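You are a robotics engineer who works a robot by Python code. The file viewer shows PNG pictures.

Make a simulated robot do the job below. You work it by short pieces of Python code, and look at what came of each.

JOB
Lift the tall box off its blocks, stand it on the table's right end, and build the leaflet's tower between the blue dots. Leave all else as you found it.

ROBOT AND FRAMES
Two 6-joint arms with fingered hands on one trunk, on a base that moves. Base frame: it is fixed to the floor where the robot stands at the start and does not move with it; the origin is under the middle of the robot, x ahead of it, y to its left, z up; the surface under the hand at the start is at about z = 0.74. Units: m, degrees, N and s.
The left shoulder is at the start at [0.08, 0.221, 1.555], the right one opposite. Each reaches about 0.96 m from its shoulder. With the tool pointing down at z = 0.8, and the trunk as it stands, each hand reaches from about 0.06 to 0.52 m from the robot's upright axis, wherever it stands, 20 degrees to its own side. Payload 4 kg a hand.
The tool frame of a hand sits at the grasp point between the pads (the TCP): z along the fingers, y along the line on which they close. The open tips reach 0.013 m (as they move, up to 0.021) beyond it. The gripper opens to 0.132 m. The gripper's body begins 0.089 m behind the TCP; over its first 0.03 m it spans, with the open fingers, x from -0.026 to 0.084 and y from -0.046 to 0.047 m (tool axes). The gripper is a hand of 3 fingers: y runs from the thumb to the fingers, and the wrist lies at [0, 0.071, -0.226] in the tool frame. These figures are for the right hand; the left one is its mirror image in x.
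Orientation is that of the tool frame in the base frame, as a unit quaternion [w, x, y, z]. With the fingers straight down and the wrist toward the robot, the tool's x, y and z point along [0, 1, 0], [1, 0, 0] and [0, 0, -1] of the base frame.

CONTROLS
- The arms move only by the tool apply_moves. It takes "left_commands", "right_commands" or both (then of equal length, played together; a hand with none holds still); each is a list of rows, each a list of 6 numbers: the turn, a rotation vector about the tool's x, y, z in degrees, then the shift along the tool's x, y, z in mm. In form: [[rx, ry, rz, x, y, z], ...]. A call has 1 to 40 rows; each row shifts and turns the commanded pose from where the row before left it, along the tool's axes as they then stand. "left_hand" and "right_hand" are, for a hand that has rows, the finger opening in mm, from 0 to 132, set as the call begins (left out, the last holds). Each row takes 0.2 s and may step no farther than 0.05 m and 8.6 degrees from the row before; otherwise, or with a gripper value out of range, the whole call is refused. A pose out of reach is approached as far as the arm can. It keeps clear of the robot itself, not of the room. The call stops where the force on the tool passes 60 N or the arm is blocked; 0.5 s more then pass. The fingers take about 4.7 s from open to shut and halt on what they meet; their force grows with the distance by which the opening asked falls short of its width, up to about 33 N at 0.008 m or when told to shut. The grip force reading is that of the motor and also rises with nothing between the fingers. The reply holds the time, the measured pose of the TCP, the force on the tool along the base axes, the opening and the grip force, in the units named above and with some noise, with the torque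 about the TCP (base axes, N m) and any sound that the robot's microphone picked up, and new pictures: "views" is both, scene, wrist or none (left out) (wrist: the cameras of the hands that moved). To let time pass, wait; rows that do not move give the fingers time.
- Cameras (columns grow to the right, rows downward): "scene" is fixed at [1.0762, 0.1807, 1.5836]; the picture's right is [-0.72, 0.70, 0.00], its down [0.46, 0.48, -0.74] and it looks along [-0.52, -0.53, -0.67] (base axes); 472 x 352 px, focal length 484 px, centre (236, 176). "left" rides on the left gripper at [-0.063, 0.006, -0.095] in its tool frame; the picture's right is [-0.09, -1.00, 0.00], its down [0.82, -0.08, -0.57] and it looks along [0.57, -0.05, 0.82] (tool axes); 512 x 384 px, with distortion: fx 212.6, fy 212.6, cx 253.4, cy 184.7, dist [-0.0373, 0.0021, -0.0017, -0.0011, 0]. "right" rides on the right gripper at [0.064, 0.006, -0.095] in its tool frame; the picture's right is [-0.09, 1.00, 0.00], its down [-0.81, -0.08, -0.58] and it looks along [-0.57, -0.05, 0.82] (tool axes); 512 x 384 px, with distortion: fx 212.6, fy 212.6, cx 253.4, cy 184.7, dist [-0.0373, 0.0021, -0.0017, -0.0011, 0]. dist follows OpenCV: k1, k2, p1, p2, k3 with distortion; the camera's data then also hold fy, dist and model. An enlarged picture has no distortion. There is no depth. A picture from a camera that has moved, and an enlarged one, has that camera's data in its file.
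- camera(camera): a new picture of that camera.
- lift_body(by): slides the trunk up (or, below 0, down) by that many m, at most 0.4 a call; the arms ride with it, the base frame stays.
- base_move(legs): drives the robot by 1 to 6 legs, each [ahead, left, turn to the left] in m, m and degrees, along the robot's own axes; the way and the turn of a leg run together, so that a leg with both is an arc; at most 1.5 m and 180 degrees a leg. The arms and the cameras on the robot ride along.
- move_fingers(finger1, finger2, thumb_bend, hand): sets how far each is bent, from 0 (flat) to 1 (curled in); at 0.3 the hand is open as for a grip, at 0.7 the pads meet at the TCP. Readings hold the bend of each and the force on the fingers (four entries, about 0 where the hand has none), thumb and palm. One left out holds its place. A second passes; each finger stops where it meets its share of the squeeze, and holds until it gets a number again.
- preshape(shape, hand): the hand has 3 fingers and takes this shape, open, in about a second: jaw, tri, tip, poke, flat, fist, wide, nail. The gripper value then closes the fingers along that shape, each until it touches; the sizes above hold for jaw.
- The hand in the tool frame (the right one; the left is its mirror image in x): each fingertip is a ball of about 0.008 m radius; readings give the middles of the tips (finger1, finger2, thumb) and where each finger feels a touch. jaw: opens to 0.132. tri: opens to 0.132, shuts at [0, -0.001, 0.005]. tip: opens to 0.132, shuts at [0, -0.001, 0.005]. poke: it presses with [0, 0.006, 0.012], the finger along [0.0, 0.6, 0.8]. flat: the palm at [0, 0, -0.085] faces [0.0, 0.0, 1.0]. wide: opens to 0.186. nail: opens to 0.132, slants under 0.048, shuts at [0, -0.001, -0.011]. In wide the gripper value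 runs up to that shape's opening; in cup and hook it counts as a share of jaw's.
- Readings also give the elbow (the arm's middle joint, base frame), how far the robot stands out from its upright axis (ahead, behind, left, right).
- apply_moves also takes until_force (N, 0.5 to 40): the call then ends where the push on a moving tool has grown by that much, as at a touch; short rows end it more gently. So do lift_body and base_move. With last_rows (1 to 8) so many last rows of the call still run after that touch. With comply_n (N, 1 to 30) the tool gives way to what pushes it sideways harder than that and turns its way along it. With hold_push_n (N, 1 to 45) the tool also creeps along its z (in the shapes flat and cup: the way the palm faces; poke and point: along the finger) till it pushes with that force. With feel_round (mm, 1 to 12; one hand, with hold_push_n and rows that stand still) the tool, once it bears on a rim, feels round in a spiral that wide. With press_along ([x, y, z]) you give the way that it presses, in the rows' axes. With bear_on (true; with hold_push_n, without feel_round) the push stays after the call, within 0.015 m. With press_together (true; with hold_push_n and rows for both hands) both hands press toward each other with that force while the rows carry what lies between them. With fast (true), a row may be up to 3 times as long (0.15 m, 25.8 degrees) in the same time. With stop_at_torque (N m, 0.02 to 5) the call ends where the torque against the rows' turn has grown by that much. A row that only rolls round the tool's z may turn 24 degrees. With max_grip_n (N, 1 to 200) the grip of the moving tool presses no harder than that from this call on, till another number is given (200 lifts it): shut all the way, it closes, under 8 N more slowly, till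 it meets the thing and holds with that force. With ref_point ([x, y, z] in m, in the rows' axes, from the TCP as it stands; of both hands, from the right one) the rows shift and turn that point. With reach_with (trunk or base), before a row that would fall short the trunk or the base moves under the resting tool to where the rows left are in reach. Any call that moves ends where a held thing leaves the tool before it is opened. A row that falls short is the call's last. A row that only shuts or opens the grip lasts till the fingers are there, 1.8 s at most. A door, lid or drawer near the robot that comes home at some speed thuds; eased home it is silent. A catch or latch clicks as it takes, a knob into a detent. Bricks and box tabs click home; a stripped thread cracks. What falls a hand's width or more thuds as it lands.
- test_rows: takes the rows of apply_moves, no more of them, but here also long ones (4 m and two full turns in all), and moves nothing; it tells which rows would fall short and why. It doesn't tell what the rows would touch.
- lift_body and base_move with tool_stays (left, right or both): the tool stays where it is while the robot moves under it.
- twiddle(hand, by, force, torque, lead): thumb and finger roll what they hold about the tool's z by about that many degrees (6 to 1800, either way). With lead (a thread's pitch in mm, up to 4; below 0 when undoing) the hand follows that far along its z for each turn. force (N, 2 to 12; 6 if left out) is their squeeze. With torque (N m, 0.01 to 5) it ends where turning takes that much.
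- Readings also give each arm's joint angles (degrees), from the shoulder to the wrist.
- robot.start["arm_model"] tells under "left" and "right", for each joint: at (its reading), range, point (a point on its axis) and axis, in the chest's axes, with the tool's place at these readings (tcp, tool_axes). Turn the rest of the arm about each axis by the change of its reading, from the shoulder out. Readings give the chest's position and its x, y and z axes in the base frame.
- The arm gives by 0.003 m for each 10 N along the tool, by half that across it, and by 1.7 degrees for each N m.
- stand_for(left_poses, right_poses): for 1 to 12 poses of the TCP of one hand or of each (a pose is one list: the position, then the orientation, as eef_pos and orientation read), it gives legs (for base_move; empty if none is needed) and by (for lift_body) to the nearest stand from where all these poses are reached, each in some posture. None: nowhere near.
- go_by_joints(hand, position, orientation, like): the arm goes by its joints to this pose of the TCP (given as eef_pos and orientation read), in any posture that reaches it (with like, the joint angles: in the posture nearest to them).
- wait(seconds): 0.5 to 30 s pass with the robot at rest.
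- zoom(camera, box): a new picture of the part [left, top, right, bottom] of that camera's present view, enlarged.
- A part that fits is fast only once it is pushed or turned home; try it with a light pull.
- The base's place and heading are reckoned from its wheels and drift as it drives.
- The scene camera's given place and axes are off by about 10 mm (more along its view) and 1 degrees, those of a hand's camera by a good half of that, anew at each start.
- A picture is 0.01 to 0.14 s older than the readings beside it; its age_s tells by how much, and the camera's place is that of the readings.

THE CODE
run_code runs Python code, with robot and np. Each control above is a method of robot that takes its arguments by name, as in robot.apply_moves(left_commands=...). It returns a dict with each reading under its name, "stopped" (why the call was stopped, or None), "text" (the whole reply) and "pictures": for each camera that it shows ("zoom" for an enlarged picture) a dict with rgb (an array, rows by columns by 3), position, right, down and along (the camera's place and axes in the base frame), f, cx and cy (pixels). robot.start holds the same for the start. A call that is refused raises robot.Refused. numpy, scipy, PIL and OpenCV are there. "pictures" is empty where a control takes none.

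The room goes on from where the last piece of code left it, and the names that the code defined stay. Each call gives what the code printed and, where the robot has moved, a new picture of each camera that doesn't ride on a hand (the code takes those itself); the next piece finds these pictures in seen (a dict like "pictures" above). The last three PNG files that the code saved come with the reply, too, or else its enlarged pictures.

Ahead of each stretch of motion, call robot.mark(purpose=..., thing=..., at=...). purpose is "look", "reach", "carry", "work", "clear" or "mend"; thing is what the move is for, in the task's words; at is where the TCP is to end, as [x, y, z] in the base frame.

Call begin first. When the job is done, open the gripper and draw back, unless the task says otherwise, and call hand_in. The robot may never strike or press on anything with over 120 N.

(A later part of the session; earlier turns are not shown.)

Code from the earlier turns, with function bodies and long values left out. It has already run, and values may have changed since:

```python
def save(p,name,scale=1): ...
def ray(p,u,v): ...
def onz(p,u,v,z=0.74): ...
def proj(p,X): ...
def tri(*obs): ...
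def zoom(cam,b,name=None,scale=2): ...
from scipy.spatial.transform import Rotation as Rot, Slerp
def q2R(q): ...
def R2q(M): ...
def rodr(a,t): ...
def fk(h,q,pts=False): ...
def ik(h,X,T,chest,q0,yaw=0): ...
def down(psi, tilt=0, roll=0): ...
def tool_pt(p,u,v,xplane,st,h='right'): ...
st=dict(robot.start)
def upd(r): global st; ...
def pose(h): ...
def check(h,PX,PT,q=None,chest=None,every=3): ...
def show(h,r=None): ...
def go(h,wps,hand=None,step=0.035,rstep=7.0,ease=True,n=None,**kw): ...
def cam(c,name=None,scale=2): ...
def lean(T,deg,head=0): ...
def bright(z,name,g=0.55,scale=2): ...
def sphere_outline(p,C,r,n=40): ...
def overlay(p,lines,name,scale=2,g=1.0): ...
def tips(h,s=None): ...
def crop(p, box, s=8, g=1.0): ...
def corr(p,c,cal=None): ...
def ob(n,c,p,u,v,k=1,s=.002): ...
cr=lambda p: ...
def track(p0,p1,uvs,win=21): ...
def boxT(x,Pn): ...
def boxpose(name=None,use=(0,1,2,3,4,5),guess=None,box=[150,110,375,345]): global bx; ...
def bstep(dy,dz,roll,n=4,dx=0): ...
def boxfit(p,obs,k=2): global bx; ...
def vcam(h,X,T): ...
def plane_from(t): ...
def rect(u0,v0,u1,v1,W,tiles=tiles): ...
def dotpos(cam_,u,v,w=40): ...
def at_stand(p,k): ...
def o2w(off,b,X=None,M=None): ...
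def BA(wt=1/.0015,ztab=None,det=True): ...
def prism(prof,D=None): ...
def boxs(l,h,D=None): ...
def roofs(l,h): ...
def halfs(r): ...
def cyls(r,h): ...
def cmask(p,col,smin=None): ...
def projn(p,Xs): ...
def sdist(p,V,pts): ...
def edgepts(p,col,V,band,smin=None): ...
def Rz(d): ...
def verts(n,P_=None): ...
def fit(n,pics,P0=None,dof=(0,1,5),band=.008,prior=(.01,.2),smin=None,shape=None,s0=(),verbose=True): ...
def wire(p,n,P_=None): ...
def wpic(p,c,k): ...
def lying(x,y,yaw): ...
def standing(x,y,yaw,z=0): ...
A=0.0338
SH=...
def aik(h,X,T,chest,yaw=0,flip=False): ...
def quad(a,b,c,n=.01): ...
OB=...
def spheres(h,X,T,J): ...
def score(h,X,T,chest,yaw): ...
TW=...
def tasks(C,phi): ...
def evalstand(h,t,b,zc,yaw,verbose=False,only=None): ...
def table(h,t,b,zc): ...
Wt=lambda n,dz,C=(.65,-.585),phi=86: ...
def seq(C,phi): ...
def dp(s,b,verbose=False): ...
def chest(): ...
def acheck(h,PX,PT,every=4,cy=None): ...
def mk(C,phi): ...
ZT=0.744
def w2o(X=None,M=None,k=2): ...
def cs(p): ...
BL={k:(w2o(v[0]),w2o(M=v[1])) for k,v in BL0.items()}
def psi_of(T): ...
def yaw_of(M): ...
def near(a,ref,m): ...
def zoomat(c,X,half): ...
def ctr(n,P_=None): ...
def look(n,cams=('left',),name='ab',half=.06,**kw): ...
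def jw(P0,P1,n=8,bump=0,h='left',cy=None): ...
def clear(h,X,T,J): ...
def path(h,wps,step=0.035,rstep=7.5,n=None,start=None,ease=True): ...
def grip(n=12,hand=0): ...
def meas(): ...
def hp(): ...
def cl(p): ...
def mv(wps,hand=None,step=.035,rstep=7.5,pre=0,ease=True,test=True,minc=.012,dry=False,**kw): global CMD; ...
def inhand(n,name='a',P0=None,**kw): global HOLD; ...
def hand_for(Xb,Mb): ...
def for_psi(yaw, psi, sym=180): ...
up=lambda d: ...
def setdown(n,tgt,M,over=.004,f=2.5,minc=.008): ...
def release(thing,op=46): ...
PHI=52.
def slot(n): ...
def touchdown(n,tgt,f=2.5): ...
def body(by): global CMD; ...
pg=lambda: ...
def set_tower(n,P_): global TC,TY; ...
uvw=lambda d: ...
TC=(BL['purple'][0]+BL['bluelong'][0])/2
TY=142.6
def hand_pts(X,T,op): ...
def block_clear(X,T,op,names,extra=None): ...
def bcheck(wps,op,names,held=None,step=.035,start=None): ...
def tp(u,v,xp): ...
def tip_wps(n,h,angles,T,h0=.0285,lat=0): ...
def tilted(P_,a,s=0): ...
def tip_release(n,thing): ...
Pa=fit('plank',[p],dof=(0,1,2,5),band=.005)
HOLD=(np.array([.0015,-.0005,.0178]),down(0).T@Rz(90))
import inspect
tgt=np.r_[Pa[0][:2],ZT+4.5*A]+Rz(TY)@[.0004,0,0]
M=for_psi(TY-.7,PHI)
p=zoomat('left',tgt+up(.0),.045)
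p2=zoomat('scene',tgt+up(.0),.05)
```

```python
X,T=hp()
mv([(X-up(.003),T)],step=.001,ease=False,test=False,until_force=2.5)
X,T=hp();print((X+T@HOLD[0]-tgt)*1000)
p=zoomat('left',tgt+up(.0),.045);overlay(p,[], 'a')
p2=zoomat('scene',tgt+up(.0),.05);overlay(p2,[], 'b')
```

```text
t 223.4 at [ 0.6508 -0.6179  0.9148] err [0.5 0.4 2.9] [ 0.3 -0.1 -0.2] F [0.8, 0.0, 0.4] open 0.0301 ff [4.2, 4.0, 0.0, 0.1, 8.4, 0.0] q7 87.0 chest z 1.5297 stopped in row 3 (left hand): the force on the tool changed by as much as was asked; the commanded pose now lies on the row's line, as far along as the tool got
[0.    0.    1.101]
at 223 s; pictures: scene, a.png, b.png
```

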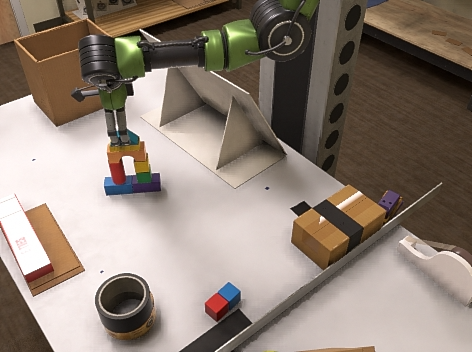

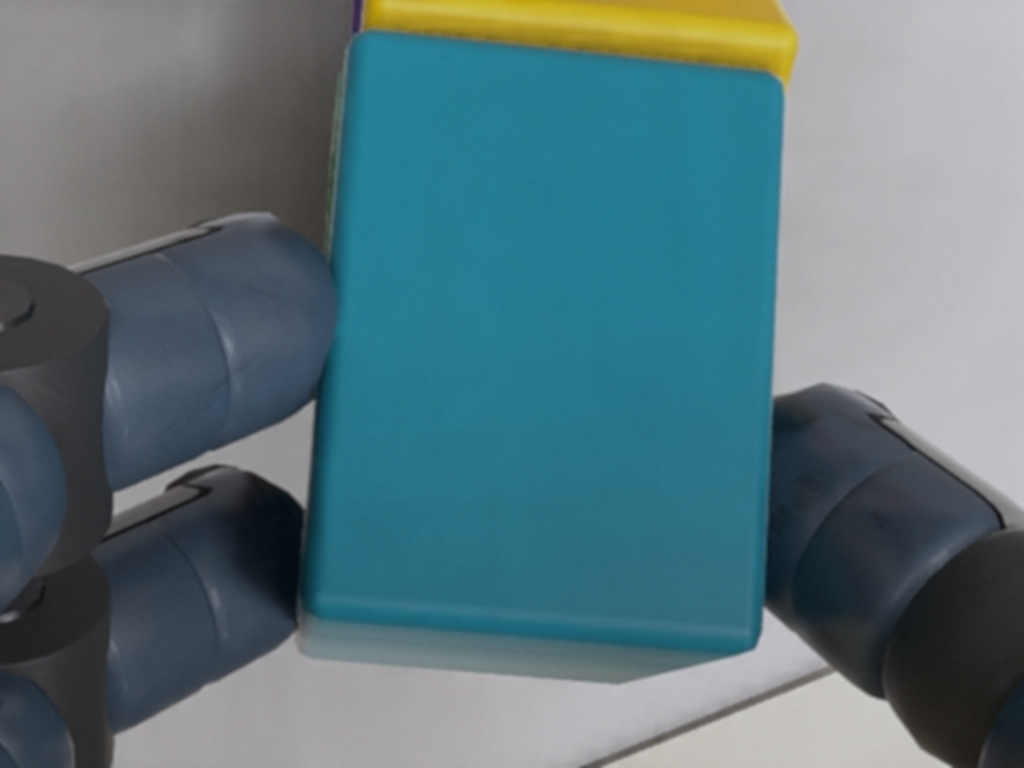

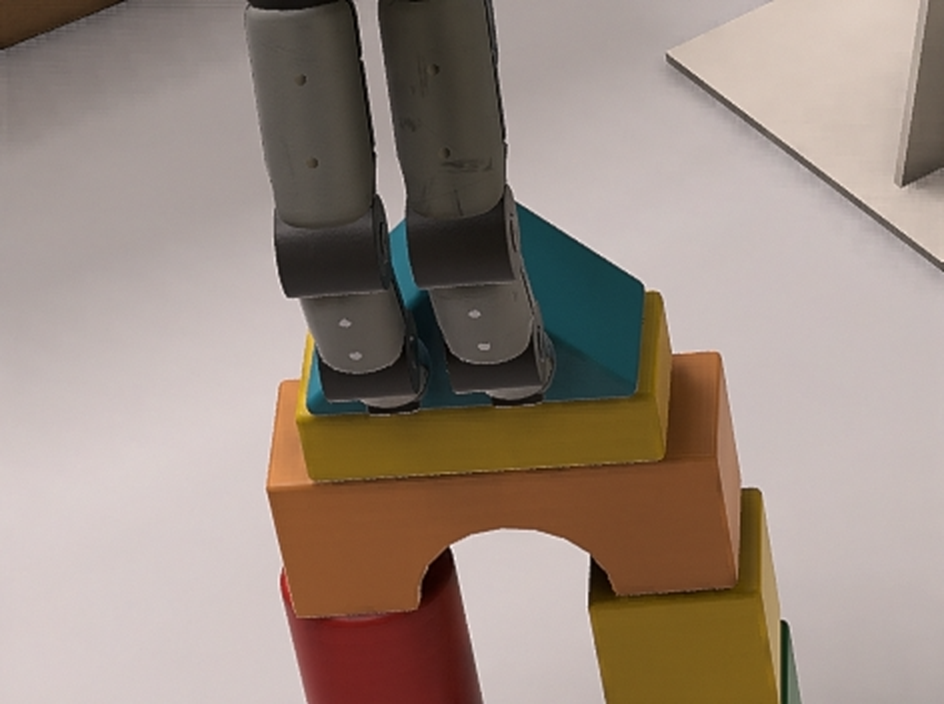

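```python
release('teal roof',47)
p2=zoomat('scene',tgt+up(.0),.05);overlay(p2,[], 'a')
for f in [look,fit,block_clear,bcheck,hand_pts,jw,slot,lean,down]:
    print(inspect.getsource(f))
print(TW);print(OB)
```

```text
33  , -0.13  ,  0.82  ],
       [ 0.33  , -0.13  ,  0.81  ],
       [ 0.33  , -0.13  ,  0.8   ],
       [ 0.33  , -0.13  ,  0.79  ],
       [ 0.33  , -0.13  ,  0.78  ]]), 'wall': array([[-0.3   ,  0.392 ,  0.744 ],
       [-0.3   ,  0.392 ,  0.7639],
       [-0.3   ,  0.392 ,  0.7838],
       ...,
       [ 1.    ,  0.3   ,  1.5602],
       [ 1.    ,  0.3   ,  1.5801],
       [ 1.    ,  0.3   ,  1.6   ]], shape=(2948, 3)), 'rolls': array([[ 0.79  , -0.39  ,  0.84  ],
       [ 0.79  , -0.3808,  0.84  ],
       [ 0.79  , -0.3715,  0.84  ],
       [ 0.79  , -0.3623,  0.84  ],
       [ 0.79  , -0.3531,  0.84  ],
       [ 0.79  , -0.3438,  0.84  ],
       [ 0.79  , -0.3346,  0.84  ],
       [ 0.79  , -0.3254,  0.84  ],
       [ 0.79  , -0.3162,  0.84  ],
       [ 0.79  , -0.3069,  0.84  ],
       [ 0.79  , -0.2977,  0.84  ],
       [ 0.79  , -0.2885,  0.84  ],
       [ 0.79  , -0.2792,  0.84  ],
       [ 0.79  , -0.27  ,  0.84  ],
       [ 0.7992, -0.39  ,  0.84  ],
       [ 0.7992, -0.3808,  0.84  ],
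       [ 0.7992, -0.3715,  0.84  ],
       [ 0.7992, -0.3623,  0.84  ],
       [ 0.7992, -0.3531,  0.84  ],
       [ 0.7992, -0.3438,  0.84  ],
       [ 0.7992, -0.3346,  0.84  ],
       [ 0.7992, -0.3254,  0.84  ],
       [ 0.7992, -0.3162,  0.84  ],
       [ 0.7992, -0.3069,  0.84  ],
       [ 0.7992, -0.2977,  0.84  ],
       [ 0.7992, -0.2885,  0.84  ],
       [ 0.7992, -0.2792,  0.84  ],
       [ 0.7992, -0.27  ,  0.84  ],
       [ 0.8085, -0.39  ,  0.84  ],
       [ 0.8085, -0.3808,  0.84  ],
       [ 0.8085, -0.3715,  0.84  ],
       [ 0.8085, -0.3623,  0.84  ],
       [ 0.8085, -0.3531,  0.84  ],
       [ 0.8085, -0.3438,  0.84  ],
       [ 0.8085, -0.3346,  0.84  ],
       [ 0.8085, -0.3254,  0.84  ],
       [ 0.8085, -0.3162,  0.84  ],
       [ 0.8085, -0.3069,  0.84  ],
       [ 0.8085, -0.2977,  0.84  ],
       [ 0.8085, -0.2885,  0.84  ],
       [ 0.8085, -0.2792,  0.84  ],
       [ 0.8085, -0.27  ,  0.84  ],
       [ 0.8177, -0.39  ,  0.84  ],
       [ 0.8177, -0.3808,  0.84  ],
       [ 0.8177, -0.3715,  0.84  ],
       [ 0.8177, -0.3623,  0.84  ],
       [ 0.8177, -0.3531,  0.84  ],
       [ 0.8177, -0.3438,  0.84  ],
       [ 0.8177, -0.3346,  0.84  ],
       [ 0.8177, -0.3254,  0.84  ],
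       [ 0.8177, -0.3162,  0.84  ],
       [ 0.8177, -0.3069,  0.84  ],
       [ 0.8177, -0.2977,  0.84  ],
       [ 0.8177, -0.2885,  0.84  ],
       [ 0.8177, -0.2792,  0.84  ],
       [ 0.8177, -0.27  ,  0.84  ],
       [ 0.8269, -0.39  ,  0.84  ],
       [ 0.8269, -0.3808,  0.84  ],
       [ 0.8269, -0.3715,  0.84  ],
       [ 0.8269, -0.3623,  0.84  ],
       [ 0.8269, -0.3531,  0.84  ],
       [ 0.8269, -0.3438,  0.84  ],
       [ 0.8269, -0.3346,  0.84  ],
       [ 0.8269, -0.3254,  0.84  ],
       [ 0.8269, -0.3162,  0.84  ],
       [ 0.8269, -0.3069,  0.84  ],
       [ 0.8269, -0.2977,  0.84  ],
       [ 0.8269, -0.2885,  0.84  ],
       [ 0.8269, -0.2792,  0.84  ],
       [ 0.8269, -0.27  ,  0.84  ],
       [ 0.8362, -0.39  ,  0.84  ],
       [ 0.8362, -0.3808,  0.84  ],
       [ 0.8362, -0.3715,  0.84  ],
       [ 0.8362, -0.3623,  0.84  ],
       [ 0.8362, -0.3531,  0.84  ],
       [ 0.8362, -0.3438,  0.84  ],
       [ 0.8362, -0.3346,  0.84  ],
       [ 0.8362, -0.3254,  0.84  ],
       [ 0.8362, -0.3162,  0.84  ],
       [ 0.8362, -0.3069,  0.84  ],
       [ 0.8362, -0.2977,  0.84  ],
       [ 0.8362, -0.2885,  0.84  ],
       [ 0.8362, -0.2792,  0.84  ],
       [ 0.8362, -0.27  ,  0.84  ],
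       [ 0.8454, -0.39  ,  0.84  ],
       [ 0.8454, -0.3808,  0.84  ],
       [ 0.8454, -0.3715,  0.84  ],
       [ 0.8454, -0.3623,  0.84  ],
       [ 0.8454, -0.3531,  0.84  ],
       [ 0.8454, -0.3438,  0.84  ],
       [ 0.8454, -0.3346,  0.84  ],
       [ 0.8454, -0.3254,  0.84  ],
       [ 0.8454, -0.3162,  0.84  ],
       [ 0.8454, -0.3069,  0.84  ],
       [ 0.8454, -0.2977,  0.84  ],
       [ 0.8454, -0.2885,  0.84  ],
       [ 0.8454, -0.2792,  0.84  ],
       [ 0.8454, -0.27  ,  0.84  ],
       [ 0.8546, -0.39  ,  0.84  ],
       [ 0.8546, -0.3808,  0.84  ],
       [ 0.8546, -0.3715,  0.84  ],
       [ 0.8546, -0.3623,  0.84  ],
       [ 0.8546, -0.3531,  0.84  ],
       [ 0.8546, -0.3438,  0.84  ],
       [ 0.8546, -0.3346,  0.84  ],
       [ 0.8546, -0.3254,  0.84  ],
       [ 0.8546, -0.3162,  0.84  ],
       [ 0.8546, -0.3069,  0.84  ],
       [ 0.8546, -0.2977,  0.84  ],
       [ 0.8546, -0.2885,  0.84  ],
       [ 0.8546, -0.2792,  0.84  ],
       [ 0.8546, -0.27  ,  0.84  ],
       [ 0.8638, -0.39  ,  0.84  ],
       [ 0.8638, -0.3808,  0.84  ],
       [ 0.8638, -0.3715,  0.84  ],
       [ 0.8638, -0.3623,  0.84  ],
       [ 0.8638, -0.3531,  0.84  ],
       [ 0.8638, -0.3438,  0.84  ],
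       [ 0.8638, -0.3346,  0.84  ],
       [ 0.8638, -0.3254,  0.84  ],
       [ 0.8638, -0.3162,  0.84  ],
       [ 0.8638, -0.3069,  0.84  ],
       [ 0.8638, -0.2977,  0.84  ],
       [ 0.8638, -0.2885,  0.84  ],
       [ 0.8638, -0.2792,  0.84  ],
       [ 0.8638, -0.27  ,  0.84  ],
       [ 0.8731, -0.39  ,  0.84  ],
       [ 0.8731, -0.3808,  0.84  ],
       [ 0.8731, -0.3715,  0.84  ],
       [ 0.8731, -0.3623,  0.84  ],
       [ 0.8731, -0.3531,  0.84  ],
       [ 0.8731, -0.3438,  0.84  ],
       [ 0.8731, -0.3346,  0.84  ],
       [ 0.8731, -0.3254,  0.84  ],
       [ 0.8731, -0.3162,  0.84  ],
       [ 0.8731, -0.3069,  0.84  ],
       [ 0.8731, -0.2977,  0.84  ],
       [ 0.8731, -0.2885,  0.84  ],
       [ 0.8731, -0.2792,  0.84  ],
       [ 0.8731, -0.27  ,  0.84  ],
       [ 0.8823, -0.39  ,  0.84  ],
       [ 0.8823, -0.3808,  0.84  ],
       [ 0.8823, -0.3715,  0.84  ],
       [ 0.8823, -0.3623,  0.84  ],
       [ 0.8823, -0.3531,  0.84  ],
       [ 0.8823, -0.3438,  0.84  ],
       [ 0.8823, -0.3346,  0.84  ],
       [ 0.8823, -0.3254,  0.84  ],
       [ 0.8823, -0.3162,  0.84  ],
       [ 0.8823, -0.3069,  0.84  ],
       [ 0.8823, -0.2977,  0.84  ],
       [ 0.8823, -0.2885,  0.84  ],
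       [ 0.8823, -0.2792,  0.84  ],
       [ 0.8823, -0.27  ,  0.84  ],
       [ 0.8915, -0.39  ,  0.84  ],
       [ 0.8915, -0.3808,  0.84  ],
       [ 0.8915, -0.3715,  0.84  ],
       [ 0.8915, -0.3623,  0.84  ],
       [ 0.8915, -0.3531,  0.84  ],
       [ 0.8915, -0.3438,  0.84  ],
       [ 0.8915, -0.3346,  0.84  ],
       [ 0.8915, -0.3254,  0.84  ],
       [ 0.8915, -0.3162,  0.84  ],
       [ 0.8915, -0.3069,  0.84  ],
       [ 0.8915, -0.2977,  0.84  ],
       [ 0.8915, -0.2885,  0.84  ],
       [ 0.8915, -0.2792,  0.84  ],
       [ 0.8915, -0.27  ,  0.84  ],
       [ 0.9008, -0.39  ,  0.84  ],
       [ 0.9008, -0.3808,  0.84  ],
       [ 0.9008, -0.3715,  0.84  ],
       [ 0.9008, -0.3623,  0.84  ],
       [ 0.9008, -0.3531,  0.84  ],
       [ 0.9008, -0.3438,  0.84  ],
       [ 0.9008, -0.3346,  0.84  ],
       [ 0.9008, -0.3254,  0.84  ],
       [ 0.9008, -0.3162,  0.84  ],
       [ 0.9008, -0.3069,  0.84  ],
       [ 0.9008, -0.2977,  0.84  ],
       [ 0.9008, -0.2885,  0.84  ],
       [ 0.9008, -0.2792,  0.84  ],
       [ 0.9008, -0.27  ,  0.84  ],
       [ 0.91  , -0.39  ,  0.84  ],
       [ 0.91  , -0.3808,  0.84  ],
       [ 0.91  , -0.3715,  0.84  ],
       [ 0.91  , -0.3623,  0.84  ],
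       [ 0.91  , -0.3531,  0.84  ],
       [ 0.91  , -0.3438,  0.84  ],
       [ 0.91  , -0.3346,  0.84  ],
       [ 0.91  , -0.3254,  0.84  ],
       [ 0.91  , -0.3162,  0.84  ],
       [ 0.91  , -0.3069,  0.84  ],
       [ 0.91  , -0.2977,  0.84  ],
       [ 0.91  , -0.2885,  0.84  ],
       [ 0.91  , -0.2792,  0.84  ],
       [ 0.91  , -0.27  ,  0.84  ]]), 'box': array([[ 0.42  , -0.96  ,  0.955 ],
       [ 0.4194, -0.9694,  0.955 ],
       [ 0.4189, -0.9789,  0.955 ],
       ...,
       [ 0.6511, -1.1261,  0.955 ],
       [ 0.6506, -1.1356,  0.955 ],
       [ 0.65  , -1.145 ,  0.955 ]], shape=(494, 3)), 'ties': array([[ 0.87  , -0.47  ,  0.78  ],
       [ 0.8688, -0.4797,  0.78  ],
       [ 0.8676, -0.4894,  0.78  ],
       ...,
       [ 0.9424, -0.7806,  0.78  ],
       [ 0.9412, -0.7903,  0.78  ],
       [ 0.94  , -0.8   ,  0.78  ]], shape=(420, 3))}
at 225 s; pictures: scene, a.png
```

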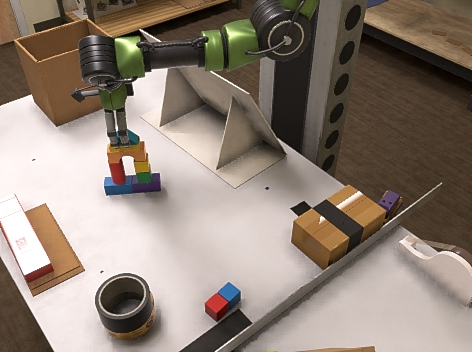

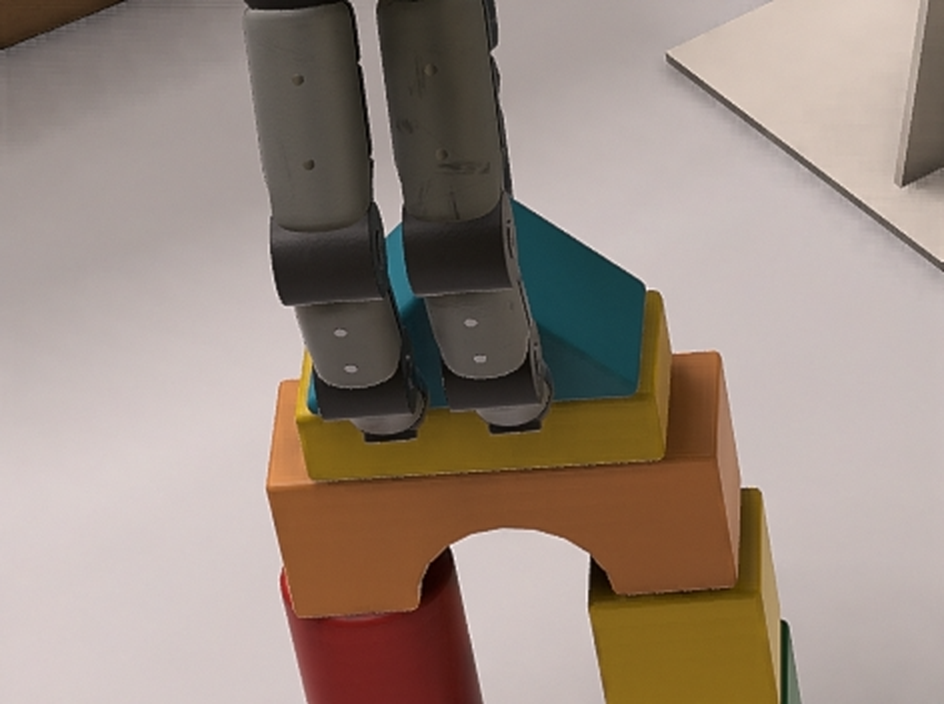

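```python
print(st['left_opening'],st['left_finger forces'])
print(TW)
for k,v in OB.items(): print(k,v.min(0),v.max(0))
```

```text
0.0462 [0.0, 0.1, 0.1, 0.0, 0.0, 0.0]
{'bluelong': (-0.0345, 0, 0), 'purple': (0.0345, 0, 0), 'cyl': (-0.0315, 0, 0.0338), 'green': (0.0315, 0, 0.0338), 'yellow': (0.0315, 0, 0.0676), 'arch': (0, 0, 0.10139999999999999), 'plank': (0, 0, 0.1352), 'roof': (0, 0, 0.15209999999999999), 'red': (-0.0175, -0.037, 0), 'blue': (0.0175, -0.037, 0), 'half': (0, -0.037, 0.0338)}
stand [ 0.258 -0.865  0.744] [ 0.465 -0.432  1.003]
parcel [ 0.32  -0.225  0.744] [ 0.505 -0.098  0.815]
rail [ 0.09  -0.154  0.744] [ 1.1   -0.083  0.782]
lbox [ 0.622 -0.1    0.77 ] [0.93  0.16  0.969]
disp [ 0.283 -0.08   0.85 ] [0.369 0.13  0.85 ]
clamp [ 0.25 -0.13  0.78] [ 0.33 -0.13  0.88]
wall [-0.3    0.3    0.744] [1.    0.392 1.6  ]
rolls [ 0.79 -0.39  0.84] [ 0.91 -0.27  0.84]
box [ 0.41  -1.145  0.955] [ 0.66  -0.96   0.955]
ties [ 0.83 -0.8   0.78] [ 0.98 -0.47  0.78]
at 225 s; pictures: none, as the robot has not moved
```

```python
Pr=look('red',('scene',),'a');Pb=look('blue',('scene',),'b')
SH['pair']=SH['bluelong'].copy();print(SH['pair'].min(0),SH['pair'].max(0))
Xp=(Pr[0]+Pb[0])/2+[0,.002,0];Xp[2]=ZT;BL['pair']=(Xp,Rz(182.7))
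def pair_grasp(P_,ln=20,h=.0205,fw=.0015):
    y=yaw_of(P_[1]);T=lean(down(y),ln,y+90);C=P_[0]+P_[1]@[0,-fw,h];return C-T[:,2]*.005,T
Xg,Tg=pair_grasp(BL['pair']);print(Xg,score('left',Xg,Tg,*chest()))
TWR=['bluelong','purple','cyl','green','yellow','arch','plank','roof']
for ln in (17,20,23):
    Xs,Ts=pair_grasp((TC+Rz(TY)@[0,-.037,0],Rz(TY)),ln);print(ln,Xs,score('left',Xs,Ts,*chest())[1:],[block_clear(Xs,Ts,op,TWR) for op in (68,82)],block_clear(Xs,Ts,82,TWR[2:]),block_clear(Xs,Ts,82,TWR[5:]))
X,T=hp()
wps=[(X+up(.02),T,.02),(X+up(.055),T,.025),(np.array([.69,-.42,.96]),lean(down(118),8,273)),(Xg-Tg[:,2]*.085,Tg),(Xg-Tg[:,2]*.045,Tg,.025)]
mv(wps,dry=True);bcheck(wps,84,TWR);bcheck(wps,47,TWR)
```

```text
red pos [ 0.7354 -0.2127  0.7439] yaw 2.7 d [-0.1  0.  -0.1] dims [] inl 137/137 rms 0.12
blue pos [ 0.7005 -0.2141  0.7439] yaw 2.6 d [0.  0.  0.1] dims [] inl 51/66 rms 0.10
[-0.0325 -0.0154  0.0015] [0.0325 0.0154 0.0323]
[ 0.7178 -0.2082  0.7692] (np.float64(1.3641142671947217), array([ 27.9621,   8.6843,   0.    ,  55.886 ,  48.916 , -42.4109,
       131.7741]), np.float64(40.225910223031576), np.float64(0.051851167456763325), np.float64(0.04092342801584165), 'rail')
17 [ 0.6734 -0.5836  0.7693] (array([-25.4671,  10.1874,   0.    ,  54.6177,  40.2876, -32.5247,
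       146.5016]), np.float64(25.49836045779432), np.float64(0.04892409120450336), np.float64(0.04560954587792573), 'stand') [(2.7, 'green', 9), (2.7, 'purple', 9)] (2.8, 'green', 9) (12.2, 'plank', 29)
20 [ 0.6736 -0.5835  0.7692] (array([-23.8647,  11.1244,   0.    ,  52.5831,  45.7396, -34.0412,
       142.308 ]), np.float64(29.69195019171559), np.float64(0.04440034867914244), np.float64(0.04948771250300783), 'stand') [(2.9, 'green', 9), (2.9, 'purple', 9)] (3.0, 'green', 9) (18.7, 'plank', 29)
23 [ 0.6737 -0.5833  0.7691] (array([-22.3124,  12.2446,   0.    ,  50.1386,  50.869 , -35.6567,
       138.3662]), np.float64(33.63381574218579), np.float64(0.03924665608010203), np.float64(0.05404299516339425), 'stand') [(3.1, 'green', 9), (3.2, 'green', 9)] (3.2, 'green', 9) (21.7, 'arch', 15)
0 [ 0.651 -0.618  0.915] [-32.  13.  78.  40. -95.  87.] mg 20 rs 115 c 85 stand
3 [ 0.651 -0.618  0.96 ] [ -32.   13.   85.   41. -100.   92.] mg 15 rs 143 c 94 stand
6 [ 0.657 -0.59   0.969] [-27.   8.  93.  42. -92. 105.] mg 23 rs 173 c 90 stand
9 [ 0.673 -0.513  0.966] [-16.   1. 100.  42. -85. 113.] mg 30 rs 203 c 102 stand
12 [ 0.689 -0.427  0.961] [ -3.  -4. 104.  42. -79. 120.] mg 36 rs 219 c 120 stand
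15 [ 0.7   -0.336  0.943] [ 12.  -4. 101.  43. -75. 126.] mg 40 rs 204 c 105 rolls
18 [ 0.71  -0.239  0.907] [ 25.   0.  90.  44. -70. 131.] mg 41 rs 160 c 72 rolls
21 [ 0.716 -0.18   0.857] [ 32.   5.  77.  41. -58. 140.] mg 32 rs 111 c 61 rail
24 [ 0.717 -0.193  0.811] [ 30.   6.  67.  43. -50. 139.] mg 33 rs 82 c 47 rail
rows 24 min margin 15 reach 82 clear 46 (rail) max dq 5
block clearance [23, 24, 24, 24, 22, 24, 23, 20, 21, 34, 64, 94, 124, 154, 177, 208, 235, 258, 280, 297, 309, 313, 310, 305, 302] (20.0, 'roof', 18)
block clearance [6, 6, 6, 12, 20, 19, 18, 22, 27, 45, 68, 98, 126, 156, 177, 208, 235, 258, 280, 298, 311, 315, 312, 307, 303] (5.5, 'plank', 9)
at 225 s; pictures: scene, a.png, b.png
```

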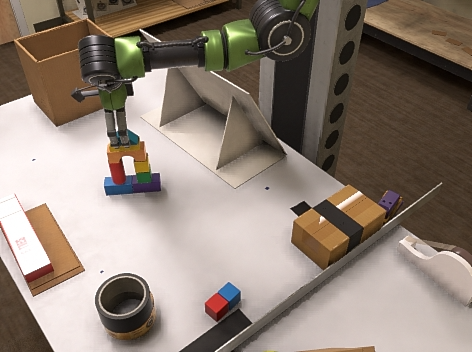

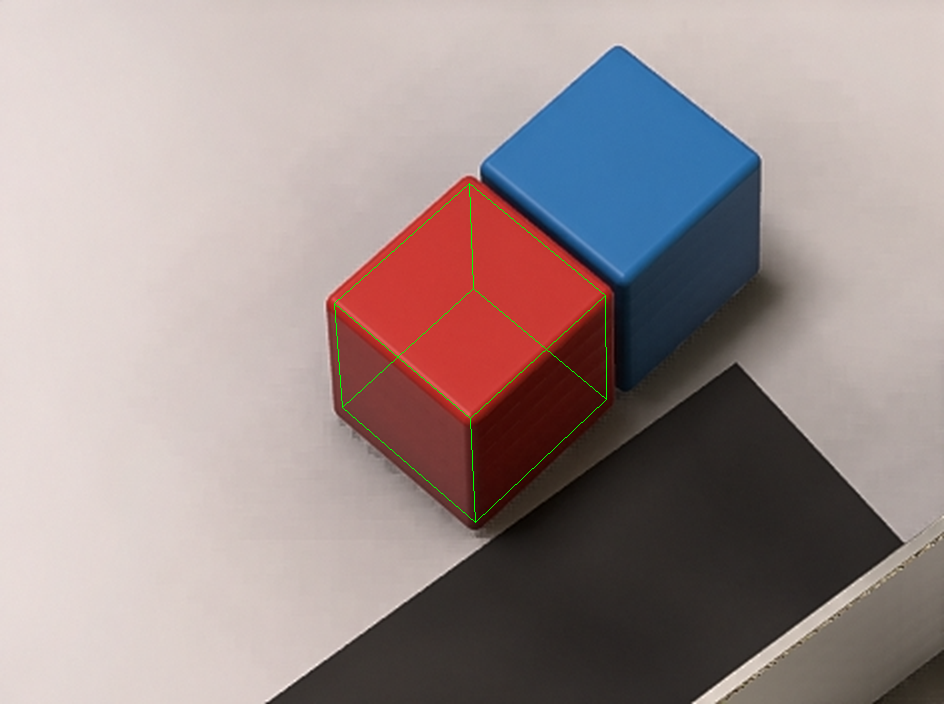

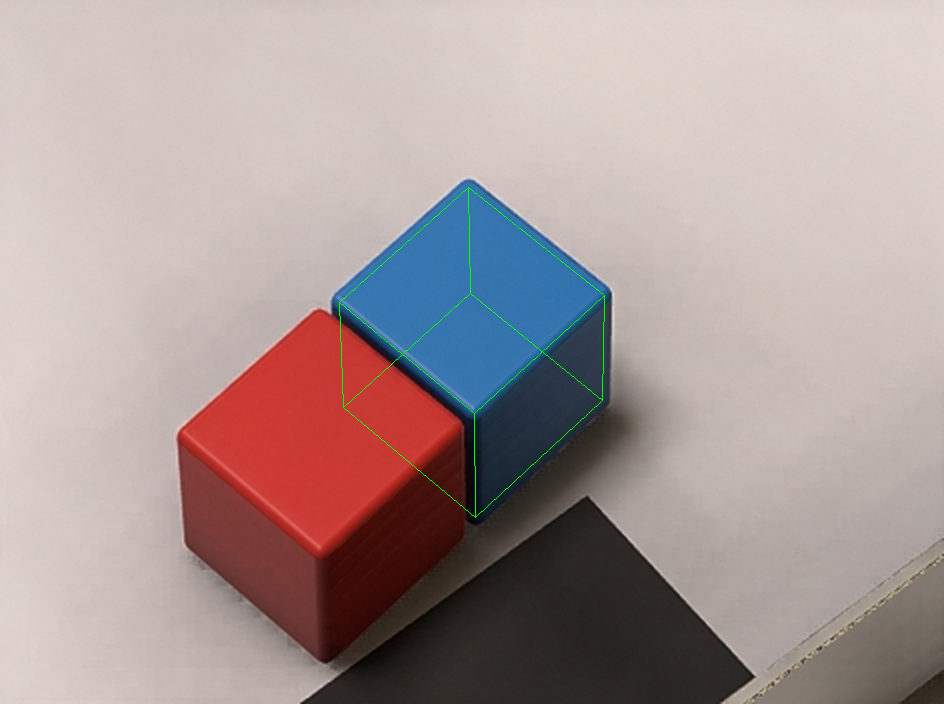

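```python
X,T=hp()
wps=[(X+up(.02),T,.02),(X+up(.055),T,.025),(np.array([.69,-.42,.955]),lean(down(122),10,273)),(Xg+up(.085)+[0,-.01,0],Tg),(Xg+up(.042),Tg,.025)]
robot.mark(purpose='reach',thing='red cube and blue cube',at=Xg.tolist())
mv(wps,hand=86)
Pr=look('red',('left',),'a');Pb=look('blue',('left',),'b')
p=zoomat('scene',TC+up(.10),.13);overlay(p,[],'c')
```

```text
rows 24 min margin 15 reach 86 clear 47 (rolls) max dq 5
t 230.6 at [ 0.718  -0.2072  0.8116] err [0.4 2.  0.7] [ 0.1 -0.1 -0.1] F [0.9, -0.2, 0.0] open 0.0858 ff [0.1, 0.0, 0.0, 0.0, 0.0, 0.0] q7 140.0 chest z 1.5285 None
red pos [ 0.7366 -0.21    0.7439] yaw 2.7 d [ 1.1  2.8 -0.1] dims [] inl 170/223 rms 0.25
blue pos [ 0.7019 -0.2116  0.7439] yaw 2.8 d [1.4 2.5 0.3] dims [] inl 193/266 rms 0.26
at 231 s; pictures: scene, a.png, b.png, c.png
```

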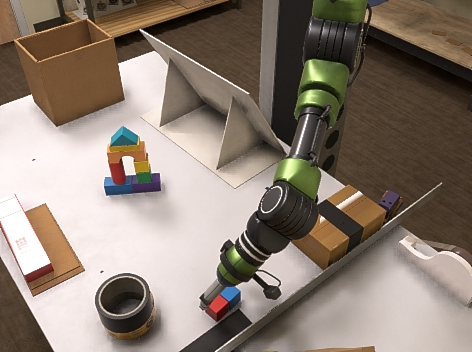

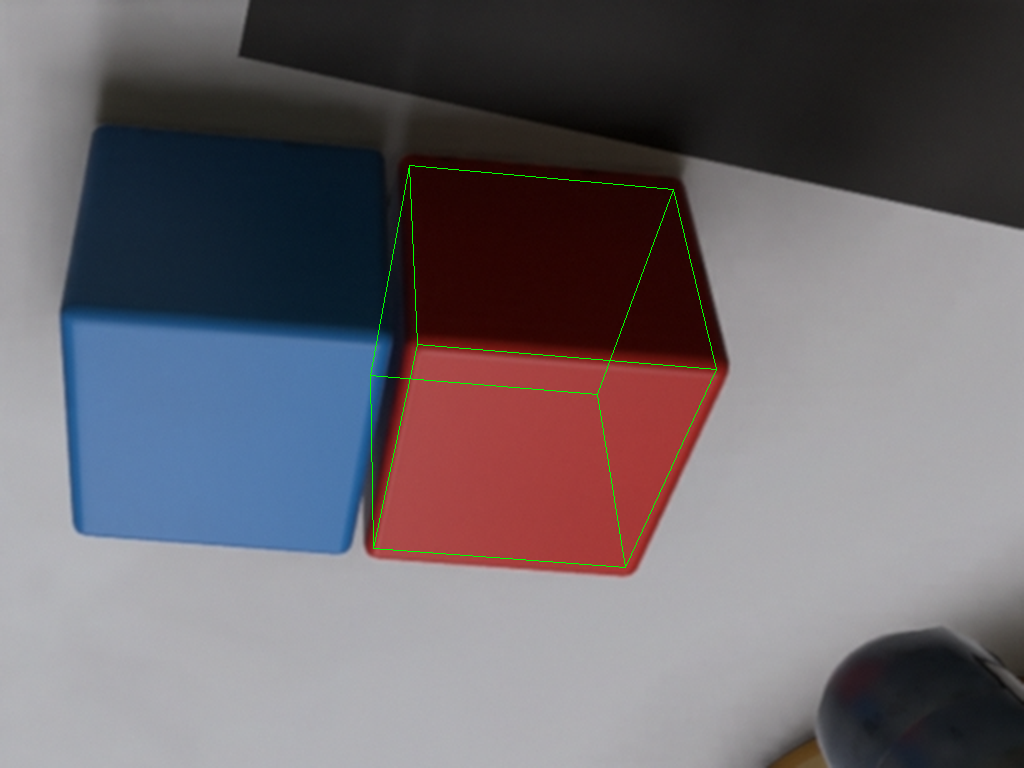

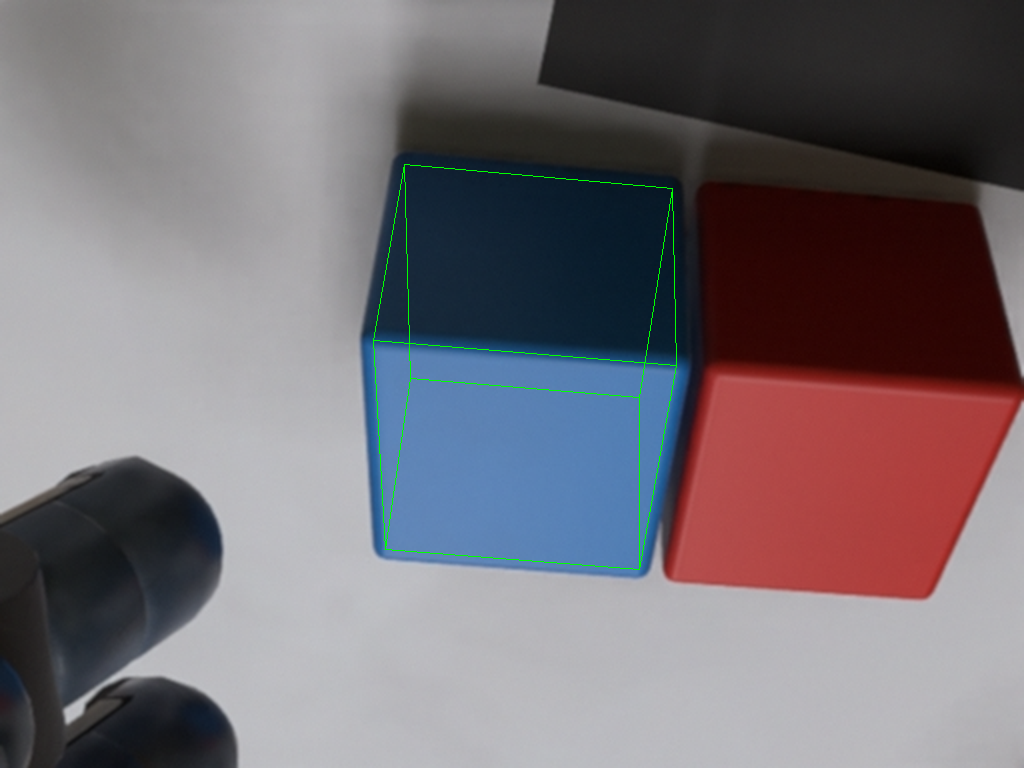

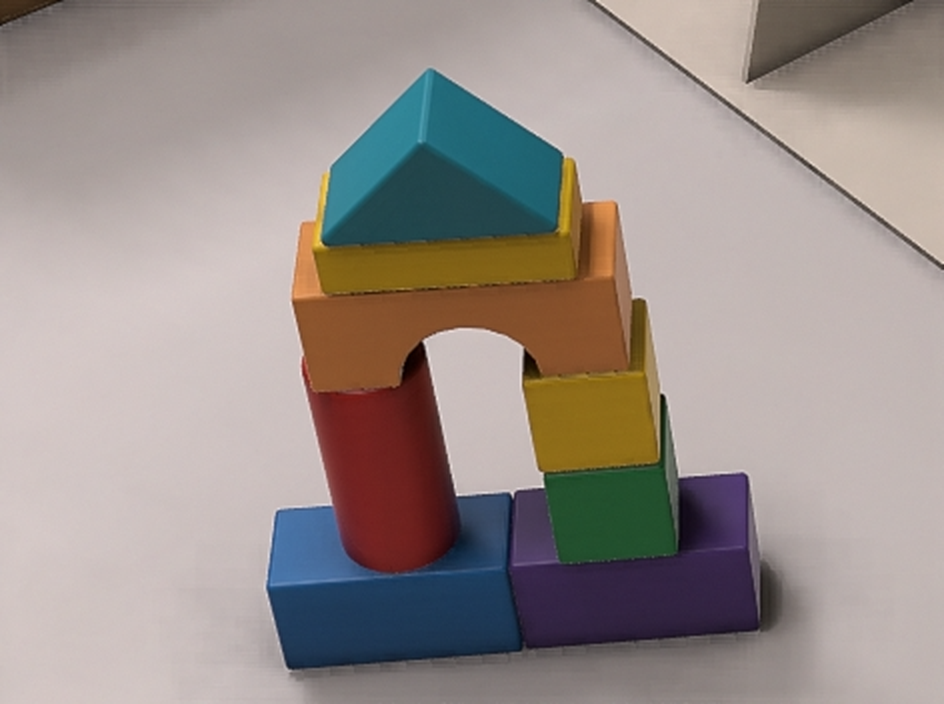

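```python
Xp=(Pr[0]+Pb[0])/2;Xp[2]=ZT;BL['pair']=(Xp,Rz(182.7));BL['red']=Pr;BL['blue']=Pb
Xg,Tg=pair_grasp(BL['pair'],fw=.001)
robot.mark(purpose='reach',thing='red cube and blue cube',at=Xg.tolist())
mv([(Xg+up(.025),Tg),(Xg,Tg)],step=.014)
grip(9)
X,T=hp()
p=zoomat('left',ctr('pair'),.06)
Pr=fit('red',[p],BL['red'],band=.005);Pb=fit('blue',[p],BL['blue'],band=.005)
overlay(p,wire(p,'red',Pr)+wire(p,'blue',Pb),'a')
print(st['left_touch'])
```

```text
rows 6 min margin 31 reach 52 clear 41 (rail) max dq 3
t 232.4 at [ 0.7191 -0.2081  0.7692] err [ 0.7  0.5 -0.2] [ 0.  -0.   0.3] F [-0.2, 0.5, -0.8] open 0.0858 ff [0.0, 0.0, 0.1, 0.1, 0.0, 0.1] q7 131.5 chest z 1.5285 None
t 237.6 open 0.0632 ff [4.3, 4.5, 0.1, 0.0, 8.7, 0.0] tips [[-0.0119, 0.0395, 0.0047], [0.0123, 0.0405, 0.0041], [0.0007, -0.0401, 0.0043]] F [1.1, -0.2, -0.6] None
red pos [ 0.737  -0.2104  0.7439] yaw 2.3 d [ 0.4 -0.4 -0.4] dims [] inl 159/211 rms 0.15
blue pos [ 0.7026 -0.2113  0.7439] yaw 2.4 d [ 0.8  0.3 -0.5] dims [] inl 189/233 rms 0.24
[[-0.0126, 0.0345, 0.0049], [0.0124, 0.0342, 0.0049], [-0.0005, -0.0342, 0.0038]]
at 238 s; pictures: scene, a.png
```

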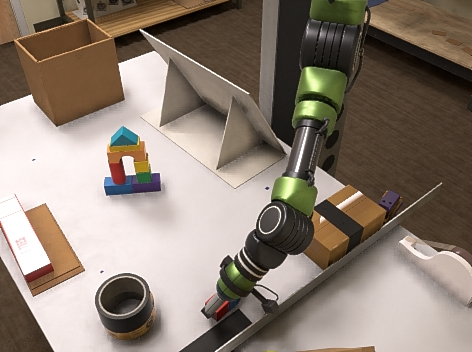

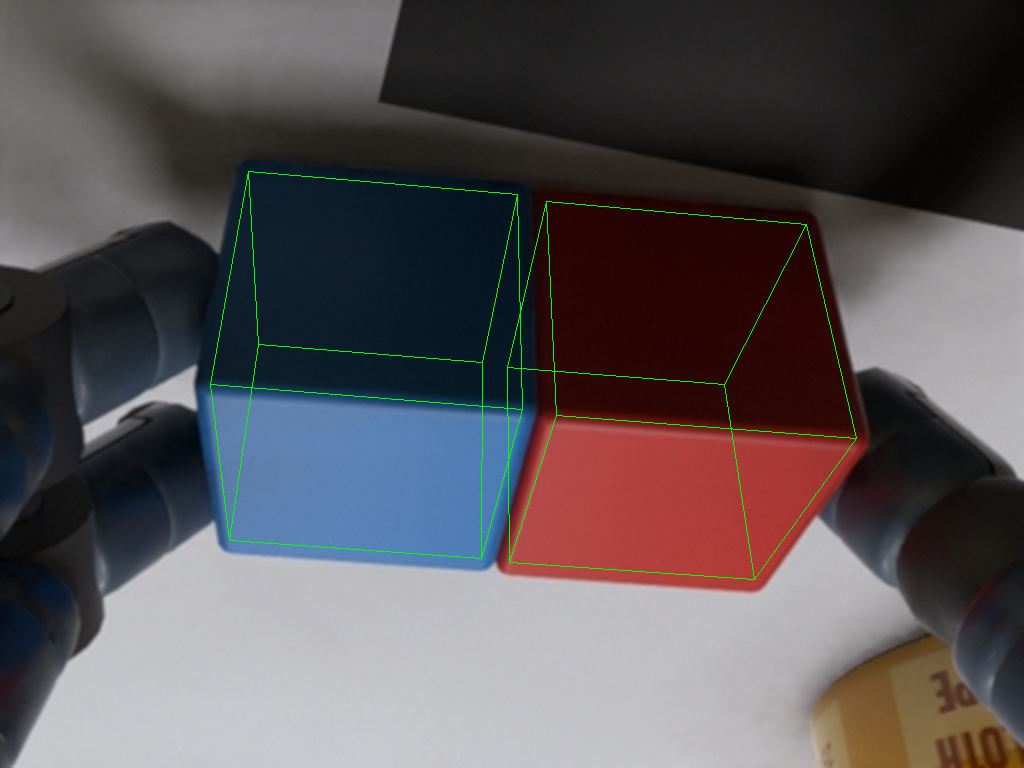

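```python
def pair_fit(name='a',dof=range(6)):
    global HOLD
    X,T=hp();P0=(X+T@HOLD[0],T@HOLD[1]);p=zoomat('left',ctr('pair',P0),.06)
    Q={n:fit(n,[p],(P0[0]+P0[1]@[s*A/2,0,0],P0[1]),dof=dof,band=.005,prior=(.003,.05)) for n,s in (('red',-1),('blue',1))}
    Xc=(Q['red'][0]+Q['blue'][0])/2;M=Rot.from_matrix([Q['red'][1],Q['blue'][1]]).mean().as_matrix()
    d=np.linalg.norm(Xc-P0[0]);HOLD=(T.T@(Xc-X),T.T@M);BL['pair']=(Xc,M);BL.update(Q)
    print(' hold',(HOLD[0]*1000).round(1),'tilt',np.degrees(np.cross([0,0,1],M[:,2])).round(1),'moved %.1f'%(d*1000))
    if name: overlay(p,wire(p,'red',Q['red'])+wire(p,'blue',Q['blue']),name)
    return d
X,T=hp();Xc=(Pr[0]+Pb[0])/2;HOLD=(T.T@(Xc-X),T.T@Rz(182.3));HOLD0=HOLD
tgt=TC+Rz(TY)@[0,-.037,0];Xs,Ts=hand_for(tgt,Rz(TY));FR=Rz(TY)@[0,-1,0]
robot.mark(purpose='carry',thing='red cube and blue cube',at=Xs.tolist())
mv([(X+up(.012),T)],step=.006)
d=pair_fit('a');assert d<.003 and st['left_opening']>.061
X,T=hp()
wps=[(X+[0,-.04,.03],T,.02),(np.array([.705,-.42,.815]),Slerp([0,1],Rot.from_matrix([T,Ts]))(.65).as_matrix(),.03),(Xs+FR*.06+up(.025),Ts,.025),(Xs+FR*.022+up(.012),Ts,.015)]
mv(wps,dry=True);bcheck(wps,68,TWR,'pair')
```

```text
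rows 4 min margin 37 reach 52 clear 41 (rail) max dq 1
t 239.4 at [ 0.7191 -0.2081  0.7812] err [ 1.1  0.1 -0.7] [0.1 0.  0.3] F [-0.2, 0.3, -0.5] open 0.0632 ff [4.6, 4.3, 0.0, 0.0, 8.9, 0.0] q7 134.6 chest z 1.5285 None
red pos [ 0.7368 -0.2104  0.756 ] yaw -177.9 d [ 0.2 -0.2  0.1 -0.   0.4 -0.2] dims [] inl 160/211 rms 0.15
blue pos [ 0.7028 -0.2108  0.7567] yaw -177.6 d [-0.2  0.8  0.8 -0.2 -0.3  0.1] dims [] inl 187/224 rms 0.23
 hold [-6.1 -0.6 24.2] tilt [-0.1  0.1  0. ] moved 0.5
0 [ 0.719 -0.208  0.781] [ 28.   7.  60.  46. -44. 135.] mg 37 rs 62 c 53 rail
3 [ 0.719 -0.237  0.808] [ 24.   3.  71.  41. -46. 145.] mg 27 rs 91 c 40 rolls
6 [ 0.713 -0.319  0.814] [ 13.   1.  74.  41. -48. 145.] mg 27 rs 102 c 15 rolls
9 [ 0.705 -0.408  0.815] [  1.   1.  74.  40. -48. 145.] mg 27 rs 101 c 25 rolls
12 [ 0.707 -0.483  0.808] [-10.   6.  67.  41. -45. 145.] mg 27 rs 81 c 33 rolls
15 [ 0.707 -0.546  0.791] [-18.  12.  56.  44. -41. 141.] mg 31 rs 51 c 57 rolls
18 [ 0.686 -0.566  0.781] [-21.  11.  56.  44. -37. 143.] mg 29 rs 52 c 57 stand
rows 18 min margin 26 reach 50 clear 12 (rolls) max dq 5
block clearance [293, 289, 282, 270, 255, 234, 212, 190, 168, 148, 129, 112, 96, 80, 64, 51, 37, 28, 23] (23.3, 'yellow', 9)
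at 240 s; pictures: scene, a.png
```

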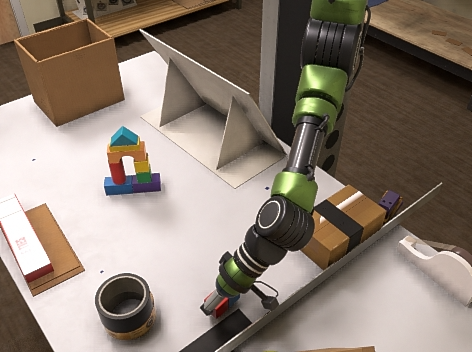

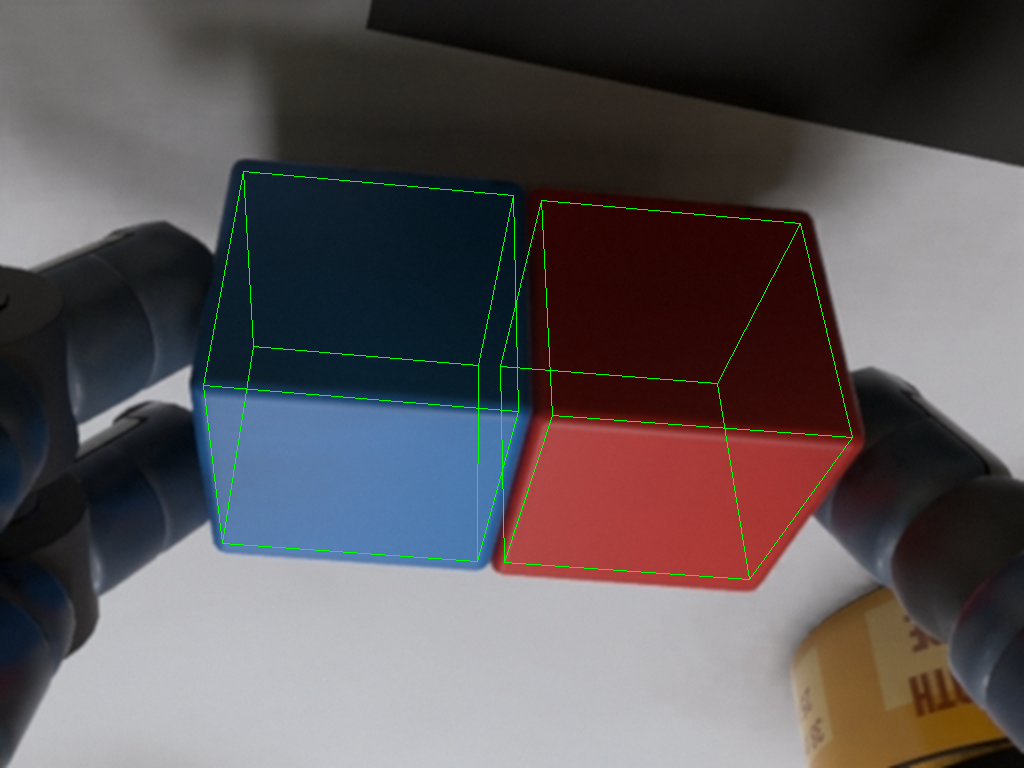

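```python
HOLD=HOLD0
X,T=hp();S_=Slerp([0,1],Rot.from_matrix([T,Ts]))
wps=[(X+[-.015,-.04,.035],S_(.1).as_matrix(),.02),(np.array([.685,-.40,.83]),S_(.65).as_matrix(),.03),(Xs+FR*.045+[-.006,0,.025],Ts,.025),(Xs+FR*.018+up(.012),Ts,.012)]
bcheck(wps,68,TWR,'pair');mv(wps,minc=.02)
pair_fit('a')
p=zoomat('left',TC+up(.04),.09)
Q={n:fit(n,[p],BL[n],band=.004) for n in ('purple','green','yellow')}
overlay(p,sum([wire(p,n,BL[n]) for n in ('bluelong','purple','green','yellow','cyl')],[]),'b')
p=zoomat('scene',TC+FR*.03+up(.04),.09);overlay(p,[],'c')
```

```text
block clearance [293, 290, 283, 270, 254, 233, 211, 189, 168, 148, 130, 113, 97, 82, 67, 52, 39, 30, 23, 20] (20.1, 'green', 9)
rows 19 min margin 24 reach 52 clear 32 (rolls) max dq 5
t 246.7 at [ 0.6842 -0.5698  0.7808] err [ 1.  -1.3 -1. ] [0.2 0.1 0.1] F [1.3, 0.1, -0.7] open 0.0632 ff [4.4, 4.5, 0.0, 0.1, 8.8, 0.1] q7 143.9 chest z 1.5299 None
red pos [ 0.6967 -0.5824  0.7559] yaw 142.3 d [ 0.3  0.2  0.5 -0.1  0.3 -0.3] dims [] inl 140/208 rms 0.19
blue pos [ 0.67   -0.5615  0.7559] yaw 143.0 d [ 0.4  0.6  0.4  0.  -0.   0.4] dims [] inl 207/263 rms 0.23
 hold [-6.3 -0.6 24.1] tilt [ 0.   0.2 -0. ] moved 0.7
purple pos [ 0.624  -0.5928  0.744 ] yaw 143.8 d [2.7 2.1 1.1] dims [] inl 24/40 rms 0.31
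green pos [ 0.6259 -0.5949  0.7778] yaw -38.9 d [ 1.6  1.9 -2.7] dims [] inl 84/101 rms 0.18
yellow pos [ 0.6289 -0.5947  0.8116] yaw -126.3 d [3.3 2.1 0.5] dims [] inl 96/143 rms 0.31
at 249 s; pictures: scene, a.png, b.png, c.png
```

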